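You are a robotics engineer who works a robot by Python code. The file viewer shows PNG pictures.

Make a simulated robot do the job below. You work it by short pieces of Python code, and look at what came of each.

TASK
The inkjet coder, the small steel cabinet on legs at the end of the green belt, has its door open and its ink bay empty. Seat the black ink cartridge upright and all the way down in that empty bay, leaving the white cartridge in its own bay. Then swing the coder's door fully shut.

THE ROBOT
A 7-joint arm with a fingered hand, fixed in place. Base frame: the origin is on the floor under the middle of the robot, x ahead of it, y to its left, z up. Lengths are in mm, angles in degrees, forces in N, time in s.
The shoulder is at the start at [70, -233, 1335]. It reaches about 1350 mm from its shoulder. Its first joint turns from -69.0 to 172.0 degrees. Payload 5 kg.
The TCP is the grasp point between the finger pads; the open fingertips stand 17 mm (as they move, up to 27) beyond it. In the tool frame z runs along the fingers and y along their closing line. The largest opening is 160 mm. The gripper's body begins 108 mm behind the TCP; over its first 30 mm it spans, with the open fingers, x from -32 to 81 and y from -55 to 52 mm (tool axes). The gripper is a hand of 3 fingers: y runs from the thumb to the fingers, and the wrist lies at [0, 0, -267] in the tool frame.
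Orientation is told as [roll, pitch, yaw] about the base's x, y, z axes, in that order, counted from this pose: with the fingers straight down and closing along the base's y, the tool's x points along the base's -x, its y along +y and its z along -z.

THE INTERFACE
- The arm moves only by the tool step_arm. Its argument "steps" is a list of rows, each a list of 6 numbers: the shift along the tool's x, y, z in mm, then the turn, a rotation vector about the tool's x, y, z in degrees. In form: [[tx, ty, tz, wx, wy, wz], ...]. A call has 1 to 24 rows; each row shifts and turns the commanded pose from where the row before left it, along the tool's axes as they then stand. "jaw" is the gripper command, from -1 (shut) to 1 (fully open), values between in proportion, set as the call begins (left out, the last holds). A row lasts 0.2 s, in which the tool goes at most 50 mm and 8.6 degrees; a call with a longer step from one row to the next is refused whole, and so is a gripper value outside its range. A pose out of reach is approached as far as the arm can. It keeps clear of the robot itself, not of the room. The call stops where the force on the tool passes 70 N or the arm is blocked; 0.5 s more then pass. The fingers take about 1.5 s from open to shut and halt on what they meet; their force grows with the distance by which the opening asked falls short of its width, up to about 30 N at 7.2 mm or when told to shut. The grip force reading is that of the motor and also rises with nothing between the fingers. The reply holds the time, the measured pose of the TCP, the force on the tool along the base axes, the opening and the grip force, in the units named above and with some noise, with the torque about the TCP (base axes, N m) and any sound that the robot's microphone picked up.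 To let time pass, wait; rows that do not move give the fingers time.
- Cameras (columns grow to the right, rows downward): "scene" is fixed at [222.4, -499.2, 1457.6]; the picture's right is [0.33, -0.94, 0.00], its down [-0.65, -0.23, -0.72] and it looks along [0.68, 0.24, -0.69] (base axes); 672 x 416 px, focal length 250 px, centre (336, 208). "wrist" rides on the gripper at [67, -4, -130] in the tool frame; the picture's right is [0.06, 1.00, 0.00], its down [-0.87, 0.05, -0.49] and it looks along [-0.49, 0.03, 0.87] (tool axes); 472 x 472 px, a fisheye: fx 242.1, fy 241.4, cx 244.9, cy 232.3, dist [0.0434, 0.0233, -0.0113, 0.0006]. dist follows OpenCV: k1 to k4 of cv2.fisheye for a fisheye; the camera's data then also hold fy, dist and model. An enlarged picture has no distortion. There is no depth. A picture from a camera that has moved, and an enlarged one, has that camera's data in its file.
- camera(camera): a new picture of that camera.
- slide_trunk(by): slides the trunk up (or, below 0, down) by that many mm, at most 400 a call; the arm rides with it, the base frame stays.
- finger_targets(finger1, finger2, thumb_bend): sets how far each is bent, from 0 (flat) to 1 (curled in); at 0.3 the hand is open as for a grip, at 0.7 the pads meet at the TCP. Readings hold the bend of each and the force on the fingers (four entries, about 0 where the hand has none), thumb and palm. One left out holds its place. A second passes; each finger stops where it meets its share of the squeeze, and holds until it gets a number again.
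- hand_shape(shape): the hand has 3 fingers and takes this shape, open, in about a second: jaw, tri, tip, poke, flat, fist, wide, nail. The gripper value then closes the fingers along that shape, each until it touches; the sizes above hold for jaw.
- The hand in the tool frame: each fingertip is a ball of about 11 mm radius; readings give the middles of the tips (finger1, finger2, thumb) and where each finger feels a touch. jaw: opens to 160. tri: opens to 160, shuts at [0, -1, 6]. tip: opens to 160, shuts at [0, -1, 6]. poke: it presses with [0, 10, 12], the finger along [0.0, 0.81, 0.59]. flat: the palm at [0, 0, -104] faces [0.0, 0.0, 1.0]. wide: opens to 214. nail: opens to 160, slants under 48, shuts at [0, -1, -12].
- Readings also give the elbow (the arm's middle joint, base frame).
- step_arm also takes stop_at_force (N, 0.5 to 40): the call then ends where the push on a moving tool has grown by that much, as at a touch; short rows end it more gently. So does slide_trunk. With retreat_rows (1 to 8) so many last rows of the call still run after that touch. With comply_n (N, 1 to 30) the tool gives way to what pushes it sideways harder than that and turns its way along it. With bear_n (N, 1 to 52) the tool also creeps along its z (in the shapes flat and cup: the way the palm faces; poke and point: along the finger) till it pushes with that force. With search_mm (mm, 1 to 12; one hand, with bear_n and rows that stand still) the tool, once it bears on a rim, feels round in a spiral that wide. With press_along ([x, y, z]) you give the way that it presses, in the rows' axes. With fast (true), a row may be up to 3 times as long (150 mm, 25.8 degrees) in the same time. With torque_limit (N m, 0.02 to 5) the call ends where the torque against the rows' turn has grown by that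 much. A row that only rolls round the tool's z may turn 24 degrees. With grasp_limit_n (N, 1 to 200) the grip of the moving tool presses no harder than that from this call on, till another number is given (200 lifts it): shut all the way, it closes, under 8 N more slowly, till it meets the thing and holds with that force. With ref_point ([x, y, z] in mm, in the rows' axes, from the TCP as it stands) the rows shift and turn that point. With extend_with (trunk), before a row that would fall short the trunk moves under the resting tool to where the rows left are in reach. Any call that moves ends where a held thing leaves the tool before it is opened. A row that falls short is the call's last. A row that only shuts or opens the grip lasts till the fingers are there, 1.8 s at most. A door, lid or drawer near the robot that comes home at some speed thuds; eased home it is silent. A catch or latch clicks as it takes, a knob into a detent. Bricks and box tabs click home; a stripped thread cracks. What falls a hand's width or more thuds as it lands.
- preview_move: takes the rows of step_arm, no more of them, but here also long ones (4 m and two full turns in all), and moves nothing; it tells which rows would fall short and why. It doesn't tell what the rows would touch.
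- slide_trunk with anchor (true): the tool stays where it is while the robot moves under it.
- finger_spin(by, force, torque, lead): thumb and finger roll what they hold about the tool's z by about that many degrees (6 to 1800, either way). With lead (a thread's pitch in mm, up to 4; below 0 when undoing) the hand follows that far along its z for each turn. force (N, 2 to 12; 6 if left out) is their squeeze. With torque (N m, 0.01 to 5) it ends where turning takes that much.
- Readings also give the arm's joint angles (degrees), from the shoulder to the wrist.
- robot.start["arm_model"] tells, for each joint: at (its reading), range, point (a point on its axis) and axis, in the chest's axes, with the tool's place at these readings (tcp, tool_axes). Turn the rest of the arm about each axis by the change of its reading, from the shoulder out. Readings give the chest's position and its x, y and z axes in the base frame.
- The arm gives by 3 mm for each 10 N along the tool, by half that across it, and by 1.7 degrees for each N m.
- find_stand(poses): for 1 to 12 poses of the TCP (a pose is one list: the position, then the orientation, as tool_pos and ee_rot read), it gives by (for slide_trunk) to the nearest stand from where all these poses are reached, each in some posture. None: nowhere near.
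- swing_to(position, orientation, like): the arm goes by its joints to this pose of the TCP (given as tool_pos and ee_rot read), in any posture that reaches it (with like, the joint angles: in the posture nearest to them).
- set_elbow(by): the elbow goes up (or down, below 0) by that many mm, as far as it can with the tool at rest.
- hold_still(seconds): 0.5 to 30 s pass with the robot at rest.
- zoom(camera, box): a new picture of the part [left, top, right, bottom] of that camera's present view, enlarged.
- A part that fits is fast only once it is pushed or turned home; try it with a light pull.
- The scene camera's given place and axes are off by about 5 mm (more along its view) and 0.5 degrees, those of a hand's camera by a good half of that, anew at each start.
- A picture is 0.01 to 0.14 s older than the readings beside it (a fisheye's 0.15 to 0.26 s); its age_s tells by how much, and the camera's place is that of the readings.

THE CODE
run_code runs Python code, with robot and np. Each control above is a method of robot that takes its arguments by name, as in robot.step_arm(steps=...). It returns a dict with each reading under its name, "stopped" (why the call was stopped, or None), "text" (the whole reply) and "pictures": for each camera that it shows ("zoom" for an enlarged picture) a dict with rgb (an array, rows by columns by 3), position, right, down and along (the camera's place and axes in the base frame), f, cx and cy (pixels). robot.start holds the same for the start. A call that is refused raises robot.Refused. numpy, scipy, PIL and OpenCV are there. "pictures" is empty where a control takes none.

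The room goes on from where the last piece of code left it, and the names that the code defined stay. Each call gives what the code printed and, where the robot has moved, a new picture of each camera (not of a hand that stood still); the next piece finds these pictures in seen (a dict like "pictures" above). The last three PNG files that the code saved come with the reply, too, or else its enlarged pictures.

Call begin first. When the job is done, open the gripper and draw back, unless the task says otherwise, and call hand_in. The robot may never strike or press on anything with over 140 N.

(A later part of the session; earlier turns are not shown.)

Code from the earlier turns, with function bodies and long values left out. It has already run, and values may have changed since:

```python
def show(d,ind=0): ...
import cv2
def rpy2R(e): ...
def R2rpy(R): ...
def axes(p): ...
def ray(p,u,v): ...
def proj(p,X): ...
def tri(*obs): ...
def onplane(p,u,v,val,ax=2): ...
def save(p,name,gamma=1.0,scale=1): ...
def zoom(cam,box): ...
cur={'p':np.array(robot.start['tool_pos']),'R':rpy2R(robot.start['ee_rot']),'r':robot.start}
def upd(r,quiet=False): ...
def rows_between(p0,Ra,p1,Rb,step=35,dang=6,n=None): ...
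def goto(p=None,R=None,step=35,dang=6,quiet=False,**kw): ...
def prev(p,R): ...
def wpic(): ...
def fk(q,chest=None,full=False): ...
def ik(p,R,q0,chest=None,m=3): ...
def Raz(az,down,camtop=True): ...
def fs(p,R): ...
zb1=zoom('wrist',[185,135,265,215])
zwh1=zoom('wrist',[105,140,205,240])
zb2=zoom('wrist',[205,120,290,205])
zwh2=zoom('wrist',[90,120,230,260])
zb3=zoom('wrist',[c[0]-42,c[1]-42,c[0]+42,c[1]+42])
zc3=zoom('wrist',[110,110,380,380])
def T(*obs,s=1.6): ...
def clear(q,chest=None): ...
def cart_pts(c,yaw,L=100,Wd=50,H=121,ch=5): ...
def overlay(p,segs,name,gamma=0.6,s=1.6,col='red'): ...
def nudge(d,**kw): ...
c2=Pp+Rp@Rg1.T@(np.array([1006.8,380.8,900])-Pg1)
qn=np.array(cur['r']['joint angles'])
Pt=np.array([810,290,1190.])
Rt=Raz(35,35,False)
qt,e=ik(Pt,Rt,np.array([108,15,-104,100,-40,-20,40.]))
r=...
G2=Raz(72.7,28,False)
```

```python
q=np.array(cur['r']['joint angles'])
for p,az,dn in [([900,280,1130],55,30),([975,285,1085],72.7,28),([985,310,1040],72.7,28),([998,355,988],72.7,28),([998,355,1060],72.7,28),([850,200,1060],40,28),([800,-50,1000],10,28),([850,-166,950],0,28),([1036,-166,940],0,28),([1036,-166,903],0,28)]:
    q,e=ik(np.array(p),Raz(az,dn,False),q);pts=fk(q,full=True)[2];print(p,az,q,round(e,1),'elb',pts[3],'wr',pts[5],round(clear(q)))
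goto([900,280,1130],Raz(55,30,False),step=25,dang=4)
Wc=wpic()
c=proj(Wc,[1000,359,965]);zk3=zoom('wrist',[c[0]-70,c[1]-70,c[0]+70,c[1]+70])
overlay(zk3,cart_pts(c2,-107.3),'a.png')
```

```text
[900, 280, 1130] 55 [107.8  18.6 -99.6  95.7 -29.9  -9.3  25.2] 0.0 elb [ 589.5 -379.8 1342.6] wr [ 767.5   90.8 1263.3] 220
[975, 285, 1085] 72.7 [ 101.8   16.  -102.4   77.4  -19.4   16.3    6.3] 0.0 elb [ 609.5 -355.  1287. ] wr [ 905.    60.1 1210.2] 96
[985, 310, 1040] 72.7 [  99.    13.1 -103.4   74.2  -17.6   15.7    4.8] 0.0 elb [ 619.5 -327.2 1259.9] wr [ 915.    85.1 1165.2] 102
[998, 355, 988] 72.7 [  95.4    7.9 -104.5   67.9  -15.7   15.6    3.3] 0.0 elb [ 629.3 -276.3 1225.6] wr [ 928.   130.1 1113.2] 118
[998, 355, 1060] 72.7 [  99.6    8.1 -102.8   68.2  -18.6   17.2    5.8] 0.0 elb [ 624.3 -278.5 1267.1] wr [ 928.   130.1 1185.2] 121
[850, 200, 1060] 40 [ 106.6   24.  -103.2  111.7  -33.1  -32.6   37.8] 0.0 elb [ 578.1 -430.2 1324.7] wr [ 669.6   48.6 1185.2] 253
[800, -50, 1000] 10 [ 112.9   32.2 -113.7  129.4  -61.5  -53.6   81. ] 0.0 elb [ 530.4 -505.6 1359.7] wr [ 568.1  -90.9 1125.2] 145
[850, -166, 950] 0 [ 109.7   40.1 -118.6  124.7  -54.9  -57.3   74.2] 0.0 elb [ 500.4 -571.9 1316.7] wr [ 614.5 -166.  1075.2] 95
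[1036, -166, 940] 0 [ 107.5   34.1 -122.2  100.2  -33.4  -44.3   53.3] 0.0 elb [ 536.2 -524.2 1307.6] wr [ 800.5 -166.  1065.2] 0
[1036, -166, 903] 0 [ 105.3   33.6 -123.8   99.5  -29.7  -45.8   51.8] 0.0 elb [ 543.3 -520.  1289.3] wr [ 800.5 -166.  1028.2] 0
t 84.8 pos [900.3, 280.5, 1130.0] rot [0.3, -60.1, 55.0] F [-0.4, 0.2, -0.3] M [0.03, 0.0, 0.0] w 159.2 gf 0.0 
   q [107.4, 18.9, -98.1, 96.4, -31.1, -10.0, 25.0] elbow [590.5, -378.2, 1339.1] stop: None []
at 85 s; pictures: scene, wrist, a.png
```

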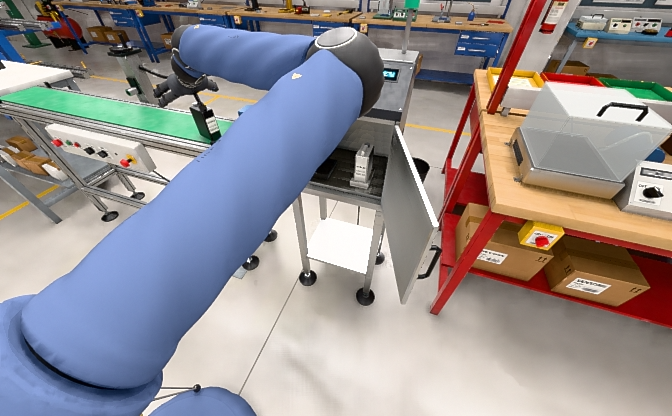

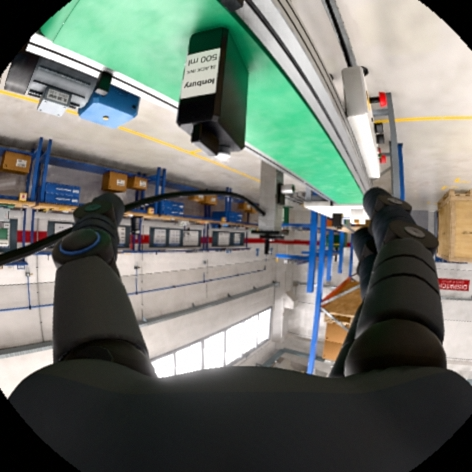

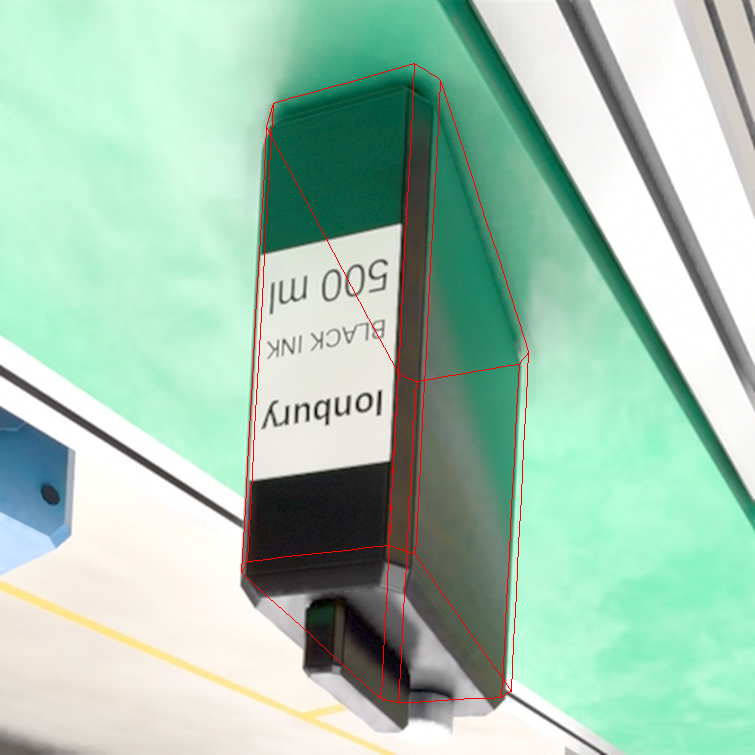

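```python
goto([950,305,1095],Raz(66,28,False),step=20,dang=3,jaw=0.45)
print(clear(cur['r']['joint angles']))
goto([984,308,1060],G2,step=10,dang=2,stop_at_force=8)
print(clear(cur['r']['joint angles']))
Wd=wpic()
c=proj(Wd,[990,320,965]);zk4=zoom('wrist',[c[0]-90,c[1]-90,c[0]+90,c[1]+90])
overlay(zk4,cart_pts(c2,-107.3),'a.png')
```

```text
t 86.6 pos [951.5, 303.0, 1094.6] rot [-0.6, -61.9, 66.2] F [0.1, -0.1, -0.1] M [0.0, 0.02, -0.01] w 117.3 gf 6.9 
   q [102.6, 16.5, -99.6, 85.0, -23.2, 3.6, 11.6] elbow [608.5, -358.1, 1295.0] stop: None []
153.5011109777186
t 89.0 pos [983.3, 308.6, 1061.7] rot [0.9, -62.0, 72.0] F [0.0, 0.4, 0.5] M [0.0, 0.01, -0.03] w 114.2 gf 0.0 
   q [99.5, 14.0, -100.5, 75.7, -20.7, 15.0, 4.7] elbow [618.5, -332.5, 1266.8] stop: None []
107.26717076176044
at 90 s; pictures: scene, wrist, a.png
```

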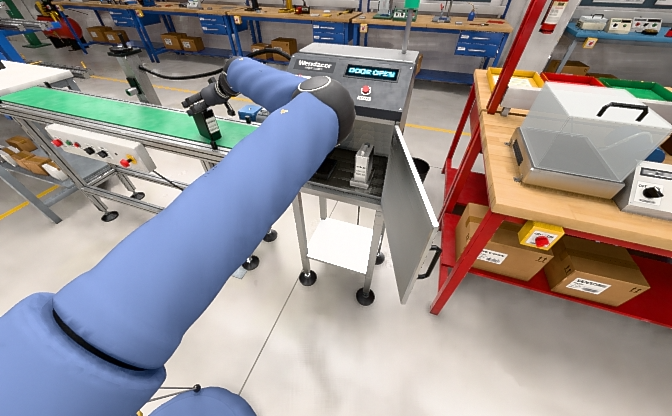

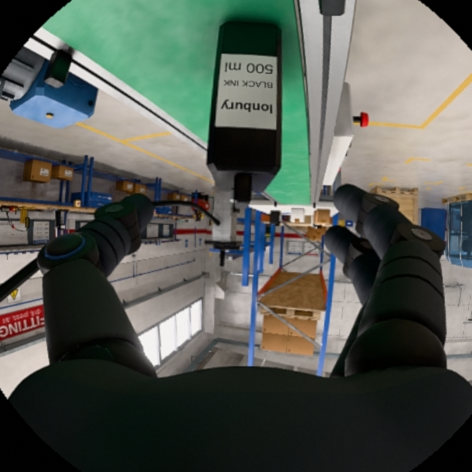

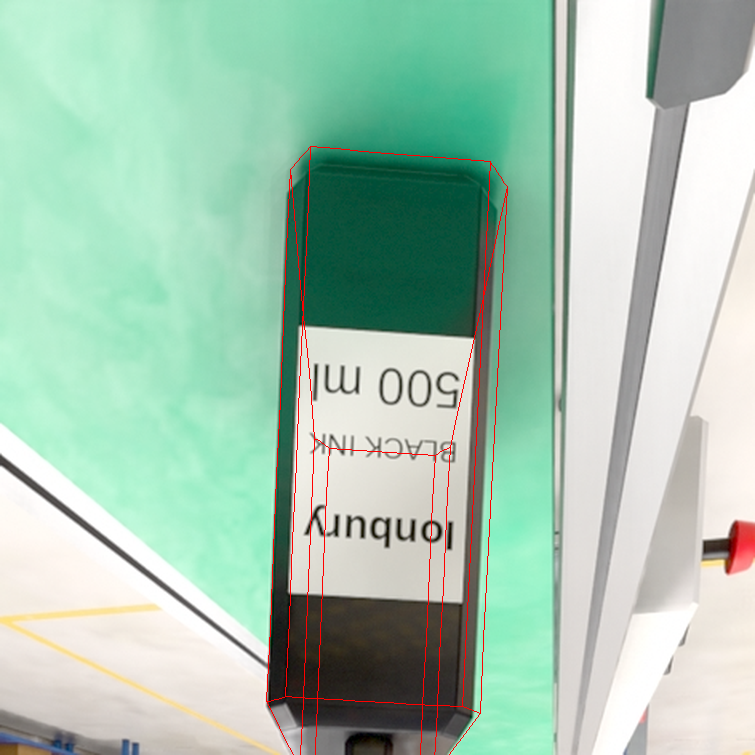

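```python
cc2=np.array([1000.5,358.5,985])
goto(cc2-4*G2[:,2]+[0,0,0],G2,step=10,stop_at_force=6)
goto(cc2-4*G2[:,2],G2)
We=wpic()
overlay(We,cart_pts(c2,-107.3),'a.png')
```

```text
t 93.7 pos [998.9, 355.2, 985.3] rot [-0.3, -61.9, 73.0] F [0.8, 0.5, 0.7] M [0.01, 0.01, -0.01] w 114.2 gf 0.2 
   q [95.3, 8.5, -102.8, 69.1, -17.4, 14.6, 2.2] elbow [629.8, -282.3, 1222.2] stop: None []
t 94.2 pos [1000.9, 354.5, 987.1] rot [-0.3, -61.9, 73.0] F [-0.6, 0.6, 0.4] M [0.0, 0.01, -0.01] w 114.2 gf 0.0 
   q [95.4, 8.4, -102.8, 68.9, -17.5, 14.7, 2.2] elbow [627.8, -277.7, 1222.6] stop: None []
at 95 s; pictures: scene, wrist, a.png
```

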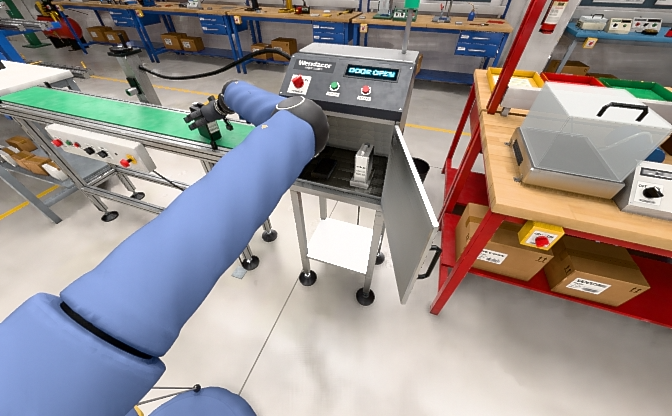

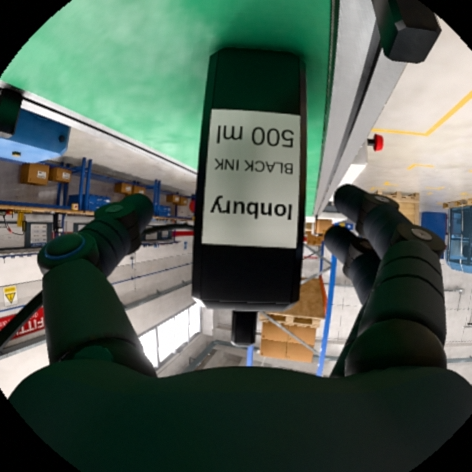

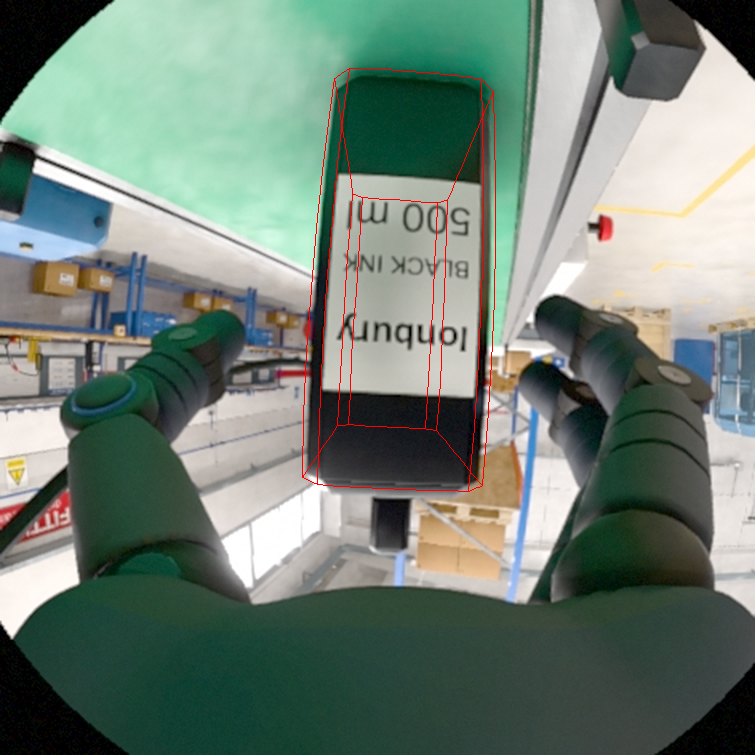

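```python
nudge(1.5*cur['R'][:,1])
upd(robot.step_arm(steps=[[0]*6]*4,jaw=-0.22))
r=upd(robot.step_arm(steps=[[0]*6]*6,jaw=-1));print(r['text'])
Pg2=cur['p'].copy();Rg2=cur['R'].copy()
Wg2=wpic()
goto(cur['p']+[0,0,20],G2,step=5)
goto(cur['p']+[-5,0,50],G2,step=10)
r=upd(robot.hold_still(seconds=0.8));print(r['text'])
Wh=wpic()
```

```text
t 97.8 pos [998.3, 354.7, 985.9] rot [-0.3, -61.9, 73.0] F [0.1, -0.6, -0.1] M [0.02, 0.03, -0.01] w 63.0 gf 0.1 
   q [95.4, 8.5, -102.8, 69.1, -17.5, 14.5, 2.3] elbow [627.3, -277.5, 1220.5] stop: None []
t 100.7 pos [999.8, 355.3, 987.4] rot [-0.1, -61.9, 72.8] F [-0.9, -0.3, -1.1] M [0.01, -0.01, -0.03] w 45.1 gf 29.3 
   q [95.4, 8.4, -102.7, 69.2, -17.6, 14.5, 2.3] elbow [629.1, -280.3, 1223.8] stop: None []
t: 100.7
tool_pos: [999.8, 355.3, 987.4]
ee_rot: [-0.1, -61.9, 72.8]
contact_force: [-0.9, -0.3, -1.1]
mean force: [-0.48, 0.32, -0.06]
moment: [0.01, -0.01, -0.03]
width: 45.1
grasp_force: 29.3
shape: jaw
bend: [0.59, 0.59, 0.59]
finger forces: [13.8, 14.0, 0.1, 0.0, 27.8, 0.0]
fingertips: [[14.8, 32.4, 5.2], [-15.4, 33.7, 6.1], [-0.2, -33.2, 3.9]]
touch: [[14.9, 25.3, 5.6], [-14.9, 25.4, 5.9], [0.1, -25.0, 3.9]]
joint angles: [95.4, 8.4, -102.7, 69.2, -17.6, 14.5, 2.3]
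elbow: [629.1, -280.3, 1223.8]
joints allow a turn about the tool's z of: [240.0, -210.0]
trunk travel left (down, up): [-572.0, 368.0]
chest position: [7.4, -1.6, 1177.7]
chest axes: [[1.0, 0.0, -0.0062], [0.0, 1.0, 0.0014], [0.0062, -0.0014, 1.0]]
t 102.5 pos [998.6, 355.0, 1007.7] rot [0.5, -62.2, 72.4] F [-0.3, 0.2, -5.4] M [0.0, 0.02, 0.0] w 45.1 gf 30.1 
   q [96.3, 8.9, -101.7, 69.6, -18.4, 14.9, 3.0] elbow [629.4, -281.1, 1230.5] stop: None []
t 104.2 pos [993.5, 355.3, 1058.3] rot [-0.1, -62.0, 72.6] F [0.2, 0.4, -5.8] M [-0.01, -0.01, 0.04] w 45.1 gf 30.3 
   q [98.7, 9.2, -100.4, 70.6, -20.4, 15.1, 4.3] elbow [623.4, -287.5, 1264.0] stop: None []
t 105.0 pos [993.3, 355.3, 1058.6] rot [-0.1, -62.2, 72.8] F [0.3, -0.3, -4.8] M [-0.02, 0.0, 0.0] w 45.1 gf 29.9 
   q [98.7, 9.2, -100.4, 70.6, -20.4, 15.0, 4.3] elbow [623.9, -287.8, 1260.4] stop: None []
t: 105.0
tool_pos: [993.3, 355.3, 1058.6]
ee_rot: [-0.1, -62.2, 72.8]
contact_force: [0.3, -0.3, -4.8]
mean force: [0.27, -0.1, -5.12]
moment: [-0.02, 0.0, 0.0]
width: 45.1
grasp_force: 29.9
shape: jaw
bend: [0.59, 0.59, 0.59]
finger forces: [13.9, 13.9, 0.0, 0.1, 28.0, 0.0]
fingertips: [[14.8, 32.4, 5.2], [-15.4, 33.7, 6.1], [-0.2, -33.2, 3.9]]
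touch: [[15.4, 24.5, 6.2], [-14.7, 25.2, 5.4], [0.1, -25.2, 4.0]]
joint angles: [98.7, 9.2, -100.4, 70.6, -20.4, 15.0, 4.3]
elbow: [623.9, -287.8, 1260.4]
trunk travel left (down, up): [-575.0, 365.0]
chest position: [8.2, -2.2, 1185.4]
chest axes: [[1.0, 0.0, -0.0063], [0.0, 1.0, 0.0014], [0.0063, -0.0014, 1.0]]
at 106 s; pictures: scene, wrist
```

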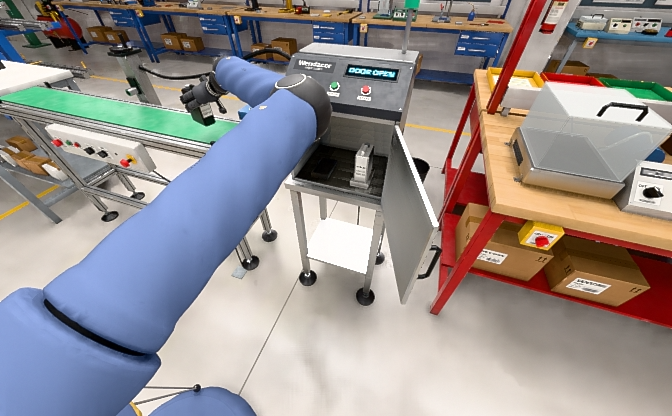

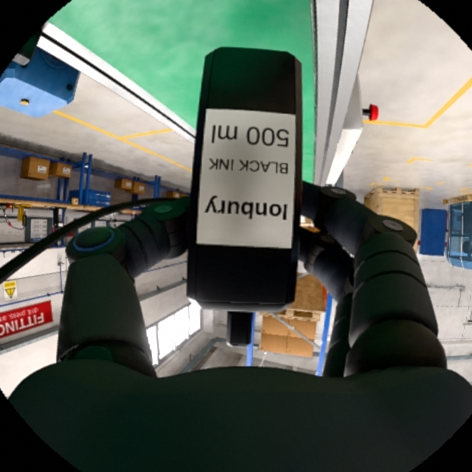

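```python
goto([880,280,1075],Raz(52,28,False),step=25,dang=4)
goto([810,80,1050],Raz(22,28,False),step=25,dang=4)
print(prev([835,-166,965],Raz(0,28,False)))
```

```text
t 107.3 pos [880.0, 278.9, 1073.0] rot [-0.2, -62.1, 52.4] F [-0.7, -0.6, -5.3] M [-0.04, 0.0, 0.02] w 45.1 gf 29.8 
   q [102.4, 20.0, -98.3, 101.6, -28.6, -20.0, 23.8] elbow [598.0, -388.8, 1295.8] stop: None []
t 110.3 pos [809.4, 80.6, 1051.4] rot [0.0, -61.8, 21.9] F [-0.1, 0.2, -5.3] M [0.0, 0.09, -0.02] w 45.2 gf 30.1 
   q [108.5, 27.1, -101.7, 124.0, -57.9, -47.4, 67.2] elbow [559.6, -457.0, 1344.2] stop: None []
every row is in reach
fingertips at the last pose, as now bent (base frame): [[833.0, -133.0, 949.0], [847.0, -133.0, 975.0], [838.0, -199.0, 963.0]]
at 110 s; pictures: scene, wrist
```

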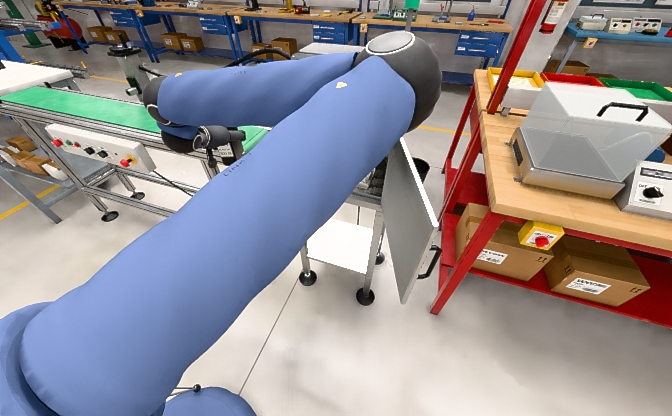

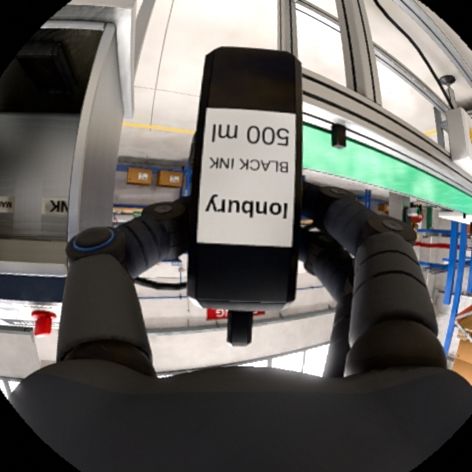

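```python
G3=Raz(0,28,False)
goto([825,-60,1010],Raz(8,28,False),step=25,dang=4)
goto([850,-166,975],G3,step=20,dang=3)
Wi=wpic()
def rect(x0,x1,y0,y1,z): 
    P=[(x0,y0,z),(x1,y0,z),(x1,y1,z),(x0,y1,z)];return [(P[i],P[(i+1)%4]) for i in range(4)]
BAY=rect(979.8,1099.5,-202.3,-129.9,835)+rect(987.8,1091.5,-194.3,-137.8,835)
def held(p=None,R=None):
    p=cur['p'] if p is None else p;R=cur['R'] if R is None else R
    loc=[(Rg2.T@(a-Pg2),Rg2.T@(b-Pg2)) for a,b in cart_pts([1000.2,359,901],72.8)]
    return [(p+R@a,p+R@b) for a,b in loc]
overlay(Wi,BAY+held(),'a.png')
print(np.abs(Wi['rgb'][100:260,195:300].astype(float)-Wg2['rgb'][100:260,195:300]).mean())
```

```text
t 112.1 pos [825.9, -58.9, 1010.2] rot [-0.1, -62.1, 8.1] F [0.2, 0.7, -5.7] M [-0.01, 0.04, 0.0] w 45.2 gf 30.0 
   q [108.2, 33.8, -106.9, 127.0, -67.1, -53.9, 80.1] elbow [537.0, -516.8, 1327.9] stop: None []
t 113.9 pos [848.7, -167.0, 975.2] rot [0.2, -62.1, -0.3] F [0.2, -0.7, -5.5] M [0.01, 0.04, 0.03] w 45.2 gf 29.9 
   q [106.3, 41.8, -109.9, 125.8, -63.8, -56.9, 76.3] elbow [497.2, -579.4, 1294.1] stop: None []
35.950694444444444
at 114 s; pictures: scene, wrist, a.png
```

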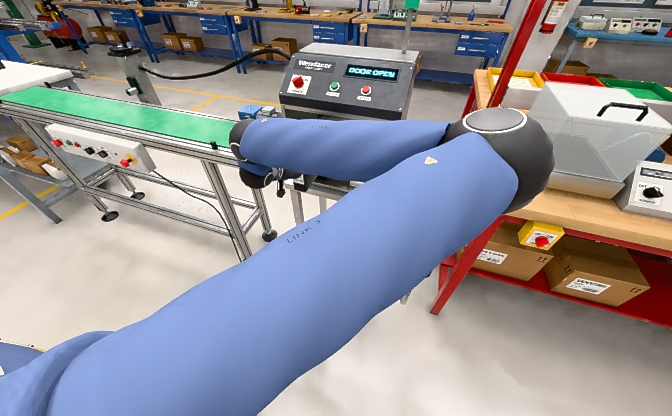

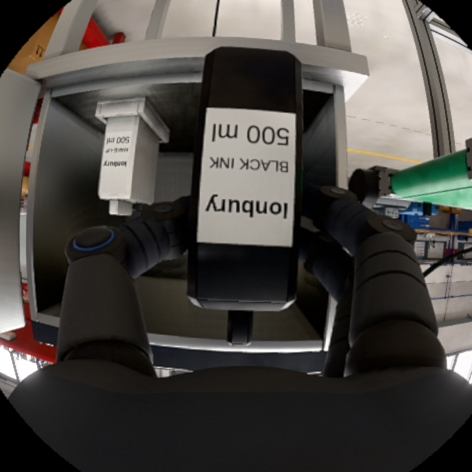

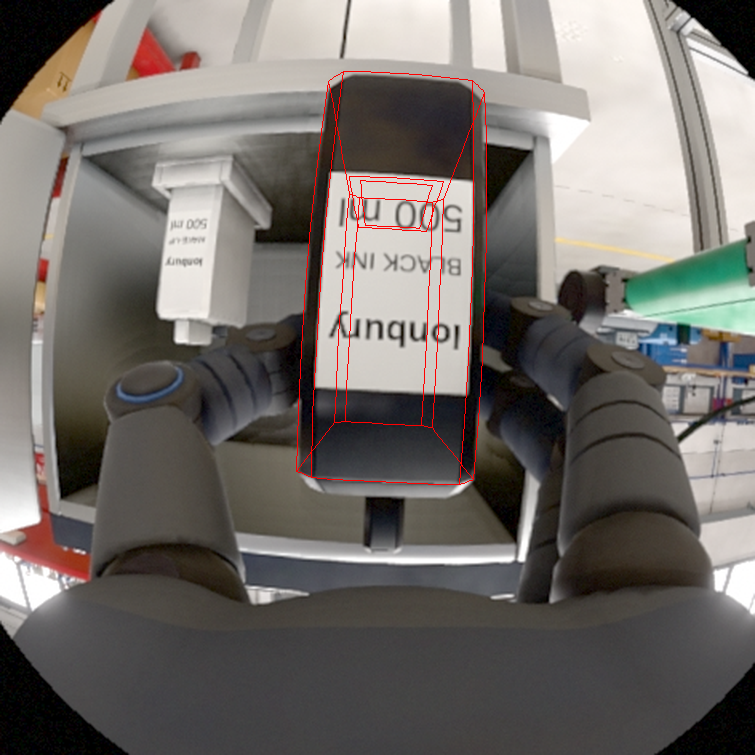

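```python
print(Rg2.T@(np.array([1000.2,359,901])-Pg2), G3@Rg2.T@(np.array([1000.2,359,901])-Pg2))
goto([930,-166,955],G3,step=20)
goto([1036,-166,943],G3,step=10,stop_at_force=6)
goto([1036,-166.1,938],G3)
Wj=wpic();print(cur['p'],cur['r']['ee_rot'])
zj=zoom('wrist',[170,0,340,170])
overlay(Wj,BAY+held(),'a.png',0.5);overlay(zj,BAY+held(),'b.png',0.5)
```

```text
[74.5  0.8 43.9] [  3.8   0.8 -86.4]
t 115.9 pos [929.1, -166.2, 954.8] rot [0.1, -62.1, -0.3] F [-0.1, -0.7, -4.9] M [0.01, 0.01, -0.01] w 44.7 gf 29.6 
   q [102.9, 41.4, -110.1, 115.4, -49.3, -54.5, 59.9] elbow [507.3, -578.2, 1272.7] stop: None []
t 120.8 pos [1036.3, -165.1, 942.8] rot [0.2, -61.9, 0.2] F [0.4, -0.4, -5.7] M [-0.01, 0.03, 0.02] w 44.7 gf 29.8 
   q [101.4, 37.5, -111.6, 101.0, -37.0, -46.8, 47.3] elbow [528.3, -547.6, 1260.5] stop: None []
t 121.9 pos [1036.1, -165.8, 939.0] rot [-0.8, -61.9, 0.6] F [-0.3, 0.1, -5.8] M [0.03, 0.03, -0.03] w 44.7 gf 30.4 
   q [101.0, 37.3, -111.6, 100.9, -37.4, -47.6, 47.6] elbow [530.4, -544.5, 1259.1] stop: None []
[1037.7 -165.8  938.4] [-0.9, -62.1, 0.6]
at 122 s; pictures: scene, wrist, a.png, b.png
```

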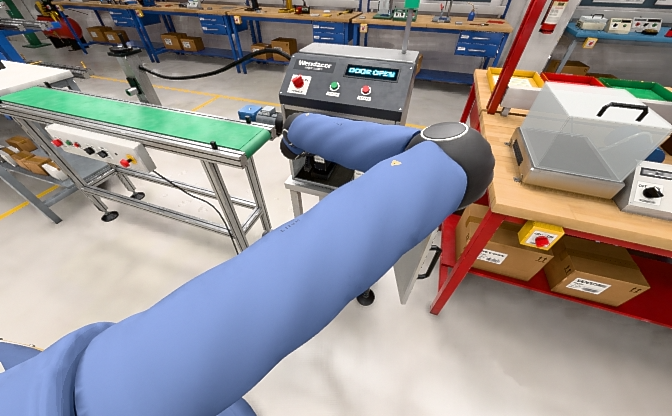

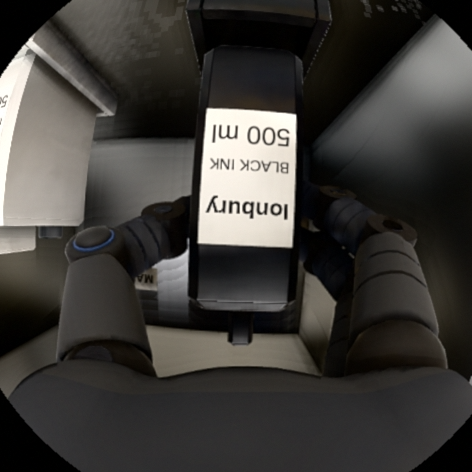

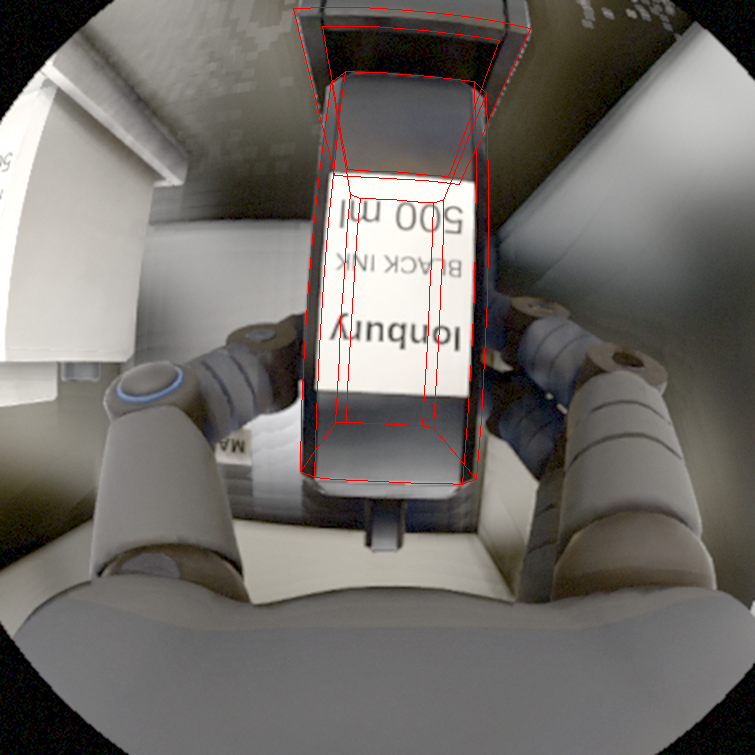

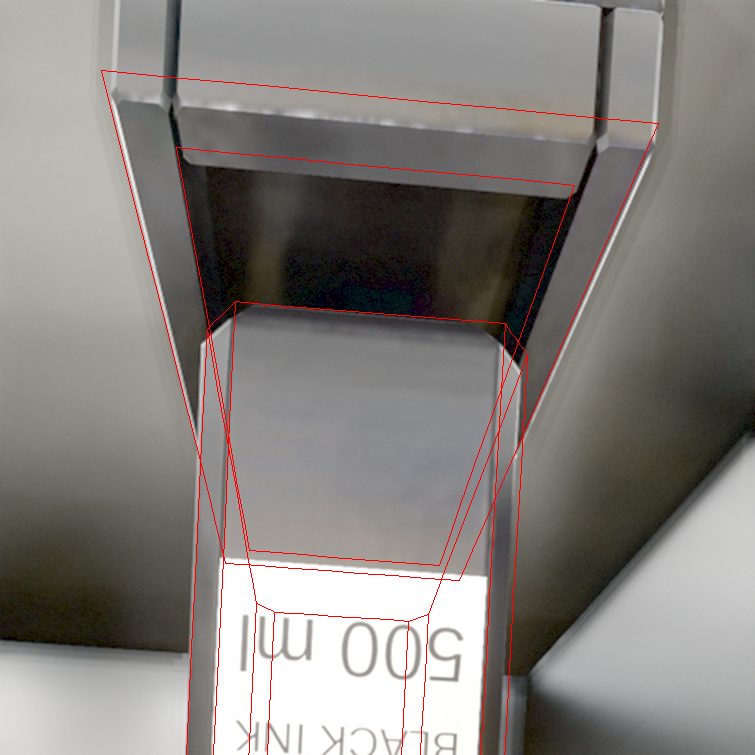

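```python
print('gFR',T((zb1,253,236),(zb2,207,206),(zb3,286,70),(zj,170,106)),onplane(zj,170/1.6,106/1.6,835))
print('gFL',T((zb1,516,251),(zb2,563,230),(zb3,674,117),(zj,602,147)),onplane(zj,602/1.6,147/1.6,835))
print('inner',onplane(zj,190/1.6,165/1.6,835),onplane(zj,568/1.6,198/1.6,835))
# label corners on the belt
Lb=[T((zk3,261,254),(zk4,299,325),(We,337,174)),T((zk3,402,223),(zk4,474,337),(We,481,184)),T((zk3,391,461),(zk4,462,603),(We,474,398)),T((zk3,250,481),(zk4,288,593),(We,323,391))]
for l in Lb: print(l)
def label_corners(p):
    g=p['rgb'].astype(np.float32).mean(2); big=cv2.resize(g,None,fx=4,fy=4,interpolation=cv2.INTER_CUBIC)
    P=np.array([[205,108],[296,113],[292,247],[197,243]],np.float32).reshape(-1,1,2)
    cv2.cornerSubPix(g,P,(4,4),(-1,-1),(3,40,0.01));return P.reshape(-1,2)
np.set_printoptions(precision=2)
for W in (Wg2,Wh,Wi,Wj): print(label_corners(W).ravel())
np.set_printoptions(precision=1)
```

```text
gFR (array([ 982.8, -194.5,  832.8]), array([0.9, 1. , 0.7, 1.6])) [ 983.  -194.2  835. ]
gFL (array([ 981.3, -137.1,  834. ]), array([1.3, 0.7, 0.5, 2.1])) [ 982.9 -135.9  835. ]
inner [ 989.8 -192.8  835. ] [ 989.6 -138.   835. ]
(array([1004.9,  305.2,  939.6]), array([1.1, 0.1, 1.1]))
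(array([967.4, 317.3, 939.1]), array([0.9, 0.3, 1. ]))
(array([967.6, 319.1, 997.9]), array([1.4, 0.3, 1.2]))
(array([1005.7,  307.2,  998.2]), array([1.6, 0.4, 1.4]))
[205.99 108.42 294.85 114.54 290.76 247.8  196.2  243.08]
[205.81 108.42 294.84 114.62 290.72 247.77 196.05 242.89]
[206.29 107.33 295.19 113.45 291.14 246.41 196.5  241.39]
[206.36 107.85 295.8  114.22 291.86 247.07 197.1  242.63]
at 122 s; pictures: none, as the robot has not moved
```

```python
goto([1037,-165.8,928],G3,step=3)
r=goto([1037,-165.8,915],G3,step=1.5,stop_at_force=4)
r=upd(robot.hold_still(seconds=0.6));print(r['mean force'])
zj2=zoom('wrist',[170,0,340,170]);save(zj2,'b.png',0.5,1.6)
```

```text
t 123.7 pos [1036.1, -165.8, 926.7] rot [0.4, -61.7, -0.4] F [-0.4, -0.6, -5.4] M [-0.03, 0.0, -0.01] w 44.7 gf 29.9 
   q [100.5, 37.2, -112.2, 100.7, -36.2, -47.5, 47.5] elbow [533.8, -548.5, 1257.3] stop: None []
t 125.7 pos [1037.8, -165.5, 915.6] rot [-0.1, -62.2, 0.5] F [0.7, 0.3, -5.2] M [0.0, 0.0, 0.0] w 44.7 gf 30.2 
   q [99.8, 37.3, -112.9, 100.4, -33.6, -48.0, 45.5] elbow [533.0, -544.3, 1249.1] stop: None []
t 126.3 pos [1037.5, -165.4, 915.9] rot [-0.1, -62.2, 0.4] F [-0.3, 0.8, -4.5] M [-0.01, 0.01, 0.01] w 44.7 gf 29.7 
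   q [99.8, 37.3, -112.9, 100.5, -33.7, -48.1, 45.5] elbow [533.0, -544.3, 1249.1] stop: None []
[0.14, 0.05, -4.89]
at 126 s; pictures: scene, wrist, b.png
```

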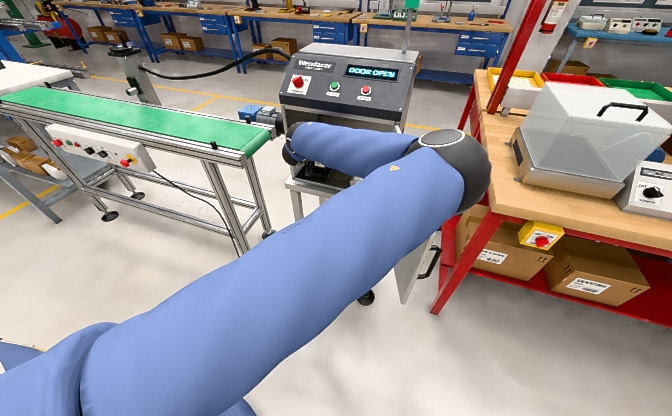

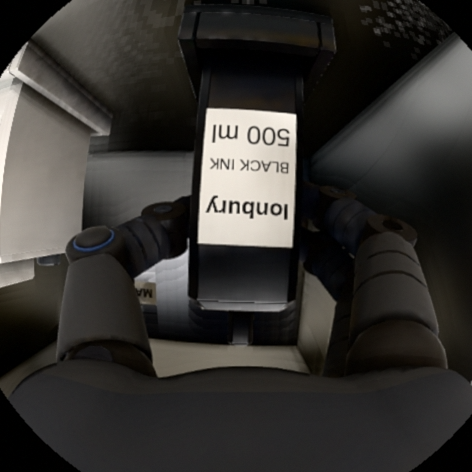

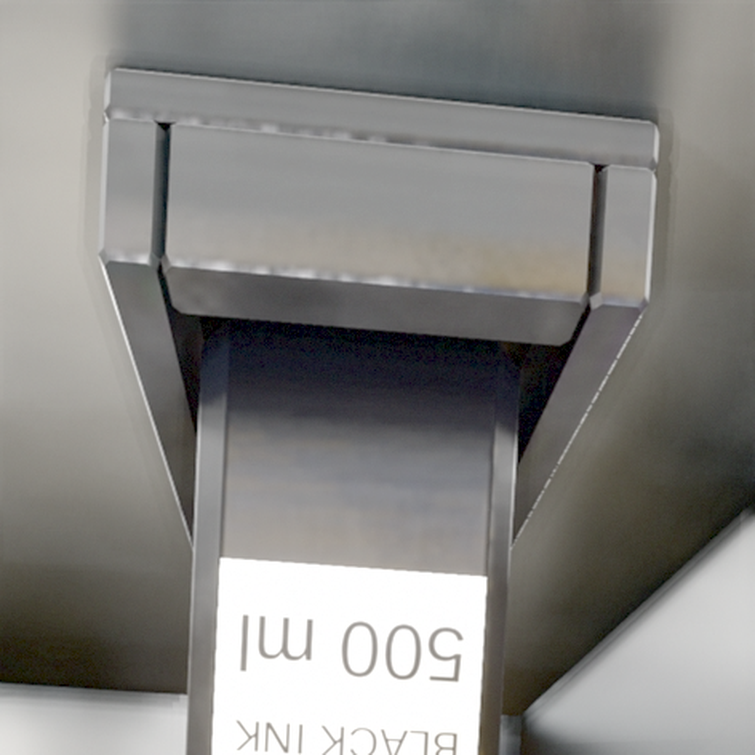

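```python
r=goto([1037,-165.6,893],G3,step=1.2,stop_at_force=6)
r=upd(robot.hold_still(seconds=0.6));print(r['mean force'])
for i in range(8):
    if r['mean force'][2]>5: break
    r=nudge([0,0,-0.8]);print(r['tool_pos'],r['mean force'],r['moment'],r['touch'])
Wk=wpic();print(label_corners(Wk).ravel())
zj3=zoom('wrist',[170,10,340,180]);save(zj3,'b.png',0.5,1.6)
```

```text
t 129.3 pos [1036.8, -167.0, 907.3] rot [0.1, -62.1, 0.3] F [-0.3, -0.5, -3.3] M [0.05, -0.02, 0.02] w 44.7 gf 30.0 
   q [99.8, 37.2, -113.8, 100.4, -32.7, -48.1, 45.4] elbow [533.5, -544.5, 1244.6] stop: stopped in row 12: the force on the tool changed by as much as was asked; the commanded pose now lies on the row's line, as far along as the tool got []
t 129.9 pos [1037.3, -164.6, 908.4] rot [0.2, -62.1, -0.3] F [-0.1, 0.3, -2.3] M [0.03, 0.01, 0.02] w 44.8 gf 29.2 
   q [99.6, 37.0, -113.5, 100.3, -33.4, -48.5, 46.1] elbow [536.0, -540.7, 1242.7] stop: None []
[-0.55, -0.03, -2.8]
[1037.3, -164.6, 908.3] [-0.03, 0.46, -1.73] [-0.03, -0.01, 0.02] [[16.0, 24.8, 6.6], [-14.4, 24.6, 6.5], [0.2, -25.8, 3.8]]
[1037.3, -164.7, 908.2] [0.85, 1.61, 1.56] [0.02, -0.01, 0.02] [[14.9, 23.8, 6.0], [-14.6, 25.5, 6.7], [0.1, -24.7, 3.9]]
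[1037.3, -164.7, 908.1] [1.46, 1.28, 4.49] [0.0, -0.05, 0.06] [[15.0, 24.6, 5.7], [-15.1, 24.8, 6.1], [0.7, -25.5, 4.2]]
[1037.2, -164.7, 908.1] [1.45, 1.57, 4.86] [-0.03, -0.01, 0.0] [[14.9, 25.4, 6.6], [-15.8, 25.1, 5.6], [0.7, -24.7, 3.8]]
[1037.3, -164.7, 908.0] [0.89, 1.25, 6.68] [-0.01, -0.04, 0.0] [[15.6, 24.4, 5.9], [-14.1, 25.0, 5.5], [-0.2, -25.9, 4.4]]
[205.7 108.5 295.7 114.6 291.4 247.9 196.5 243.5]
at 135 s; pictures: scene, wrist, b.png
```

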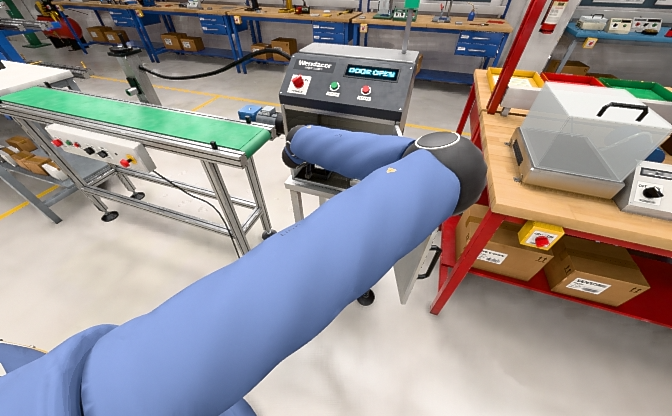

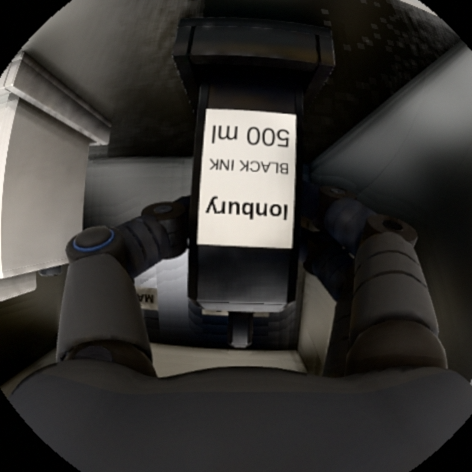

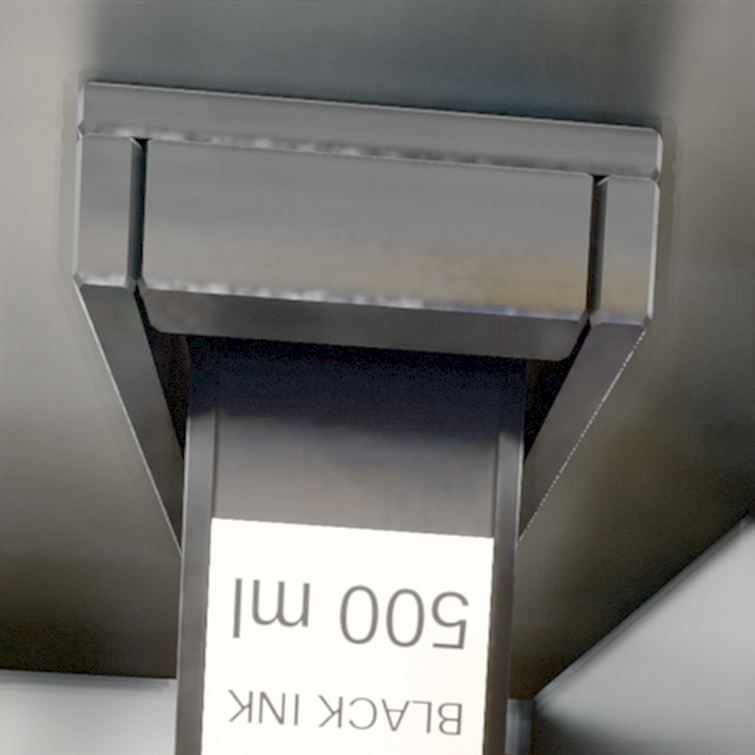

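```python
print('floor BL',T((zb1,494,505),(zb2,473,582),(zb3,432,334)))
print('plate top R',T((zb1,251,172),(zb2,212,127),(zj2,163,122),(zj3,139,139)))
print('plate top L',T((zb1,520,189),(zb2,563,150),(zj2,600,166),(zj3,601,177)))
print('rim R',T((zb1,253,236),(zb2,207,206),(zj2,160,262),(zj3,135,286)))
print('rim L',T((zb1,516,251),(zb2,563,230),(zj2,594,299),(zj3,593,317)))
zw=zoom('wrist',[0,150,300,400]);save(zw,'a.png',0.6,1.6)
save(zwh1,'b.png',0.9,1.6);save(zwh2,'c.png',0.9,1.6)
```

```text
floor BL (array([1094.1, -140.3,  817.3]), array([0.8, 0.8, 0.3]))
plate top R (array([ 985.5, -195.8,  811.4]), array([2.4, 1.2, 1.1, 0.6]))
plate top L (array([ 974.5, -137.8,  823.1]), array([1. , 0.1, 1.1, 0.1]))
rim R (array([ 982.2, -194.2,  833.1]), array([1.1, 0.7, 1. , 0.3]))
rim L (array([ 974. , -137.9,  840.3]), array([0.5, 0.4, 0.8, 0.6]))
at 135 s; pictures: a.png, b.png, c.png
```

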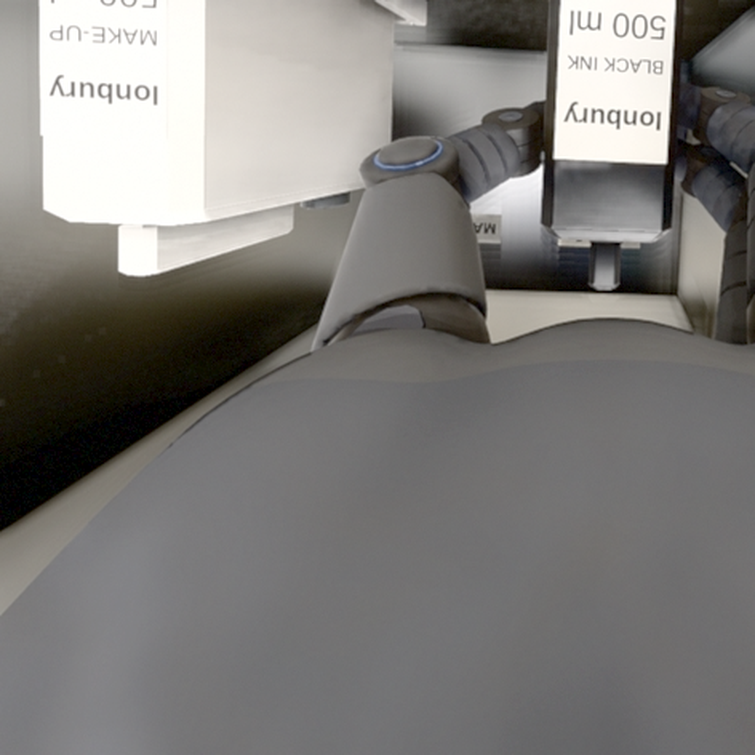

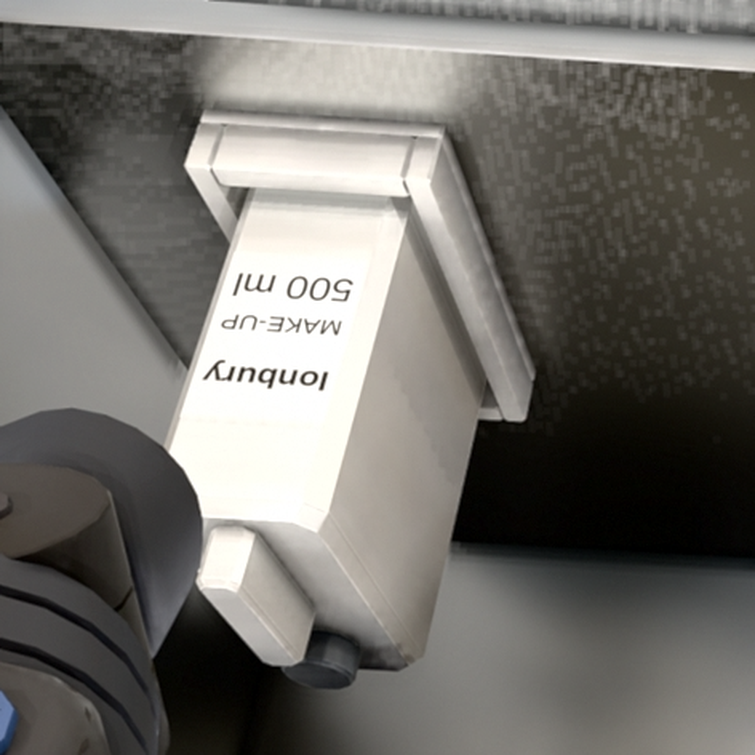

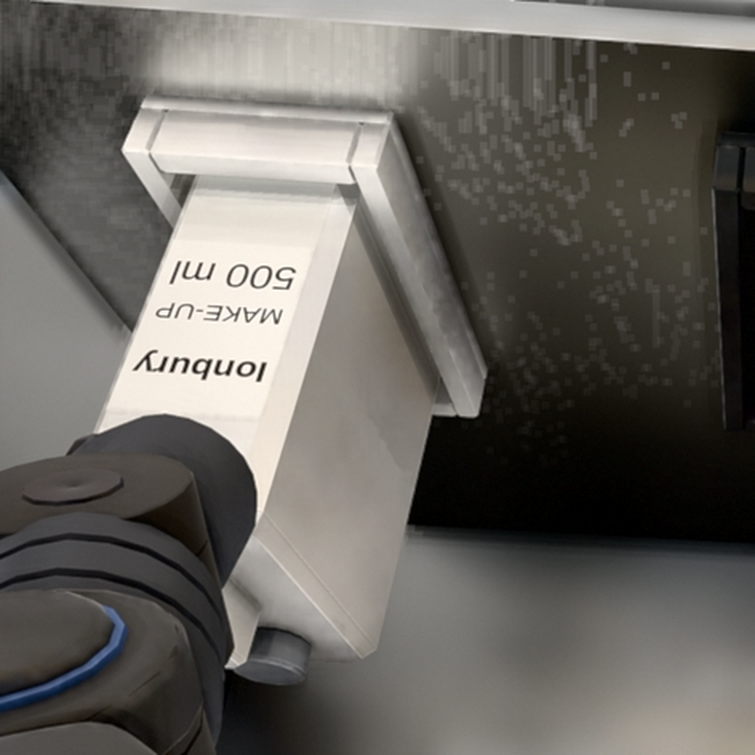

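```python
Xw=T((zw,156,96),(zwh1,325,381),(zwh2,262,372),(zc3,164,236));print('white I',Xw)
print('white 5',T((zw,152,38),(zwh1,335,329),(zwh2,277,318),(zc3,166,200)))
print('white tab',T((zw,119,272),(zwh1,197,578),(zc3,104,371)))
for nm,u,v,x in [('blk I',660,121,992),('wht I',156,96,Xw[0][0]),('blk B',661,67,992),('wht M',152,38,Xw[0][0]),('blk tab',603,290,1000),('wht tab',135,275,1000)]:
    print(nm,onplane(zw,u/1.6,v/1.6,x,0))
```

```text
white I (array([ 990.7, -319.4,  902. ]), array([1. , 0.4, 0.4, 1.1]))
white 5 (array([ 991.1, -320.9,  882.9]), array([0.6, 0.7, 0.7, 0.8]))
white tab (array([ 996. , -340.4,  967. ]), array([0.7, 1.2, 0.9]))
blk I [ 992.  -147.1  902.1]
wht I [ 990.7 -318.7  902.9]
blk B [ 992.  -147.9  882.8]
wht M [ 990.7 -320.1  883.6]
blk tab [1000.  -164.1  968.8]
wht tab [1000.  -339.8  969.8]
at 135 s; pictures: none, as the robot has not moved
```

```python
r=nudge([0,0,2.0]);print(r['tool_pos'],r['mean force'])
upd(robot.step_arm(steps=[[0]*6]*5,jaw=-0.25))
upd(robot.step_arm(steps=[[0]*6]*4,jaw=-0.05))
goto([945,-165.5,925],G3,step=8,stop_at_force=5)
goto([850,-190,960],G3,step=20)
Wl=wpic();zl=zoom('wrist',[100,60,350,310]);save(zl,'a.png',0.55,1.6)
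```

```text
[1037.2, -164.8, 908.2] [1.12, 1.29, 3.17]
t 138.9 pos [1037.5, -166.4, 907.7] rot [0.2, -62.1, -0.3] F [1.2, -0.3, 0.1] M [0.03, -0.01, 0.02] w 60.0 gf 0.1 
   q [99.5, 37.1, -113.3, 100.3, -33.5, -48.5, 46.0] elbow [533.3, -547.9, 1242.4] stop: None []
t 140.3 pos [1037.5, -166.4, 907.7] rot [0.2, -62.1, -0.3] F [-0.6, -0.2, 0.9] M [0.0, -0.03, -0.01] w 74.8 gf 0.1 
   q [99.5, 37.1, -113.3, 100.3, -33.5, -48.5, 46.0] elbow [533.3, -547.9, 1242.4] stop: None []
t 144.5 pos [946.0, -164.8, 924.1] rot [0.1, -62.1, -0.2] F [0.9, -0.4, 0.0] M [0.01, 0.0, 0.03] w 74.9 gf 0.1 
   q [100.9, 40.9, -111.5, 112.9, -43.2, -55.1, 55.0] elbow [511.8, -574.4, 1251.8] stop: None []
t 146.2 pos [849.7, -191.1, 958.6] rot [0.5, -62.1, 0.1] F [0.0, -0.4, 0.3] M [0.02, -0.03, 0.03] w 74.9 gf 0.1 
   q [105.2, 46.3, -110.3, 126.1, -56.4, -57.1, 67.2] elbow [475.8, -616.5, 1272.7] stop: None []
at 147 s; pictures: scene, wrist, a.png
```

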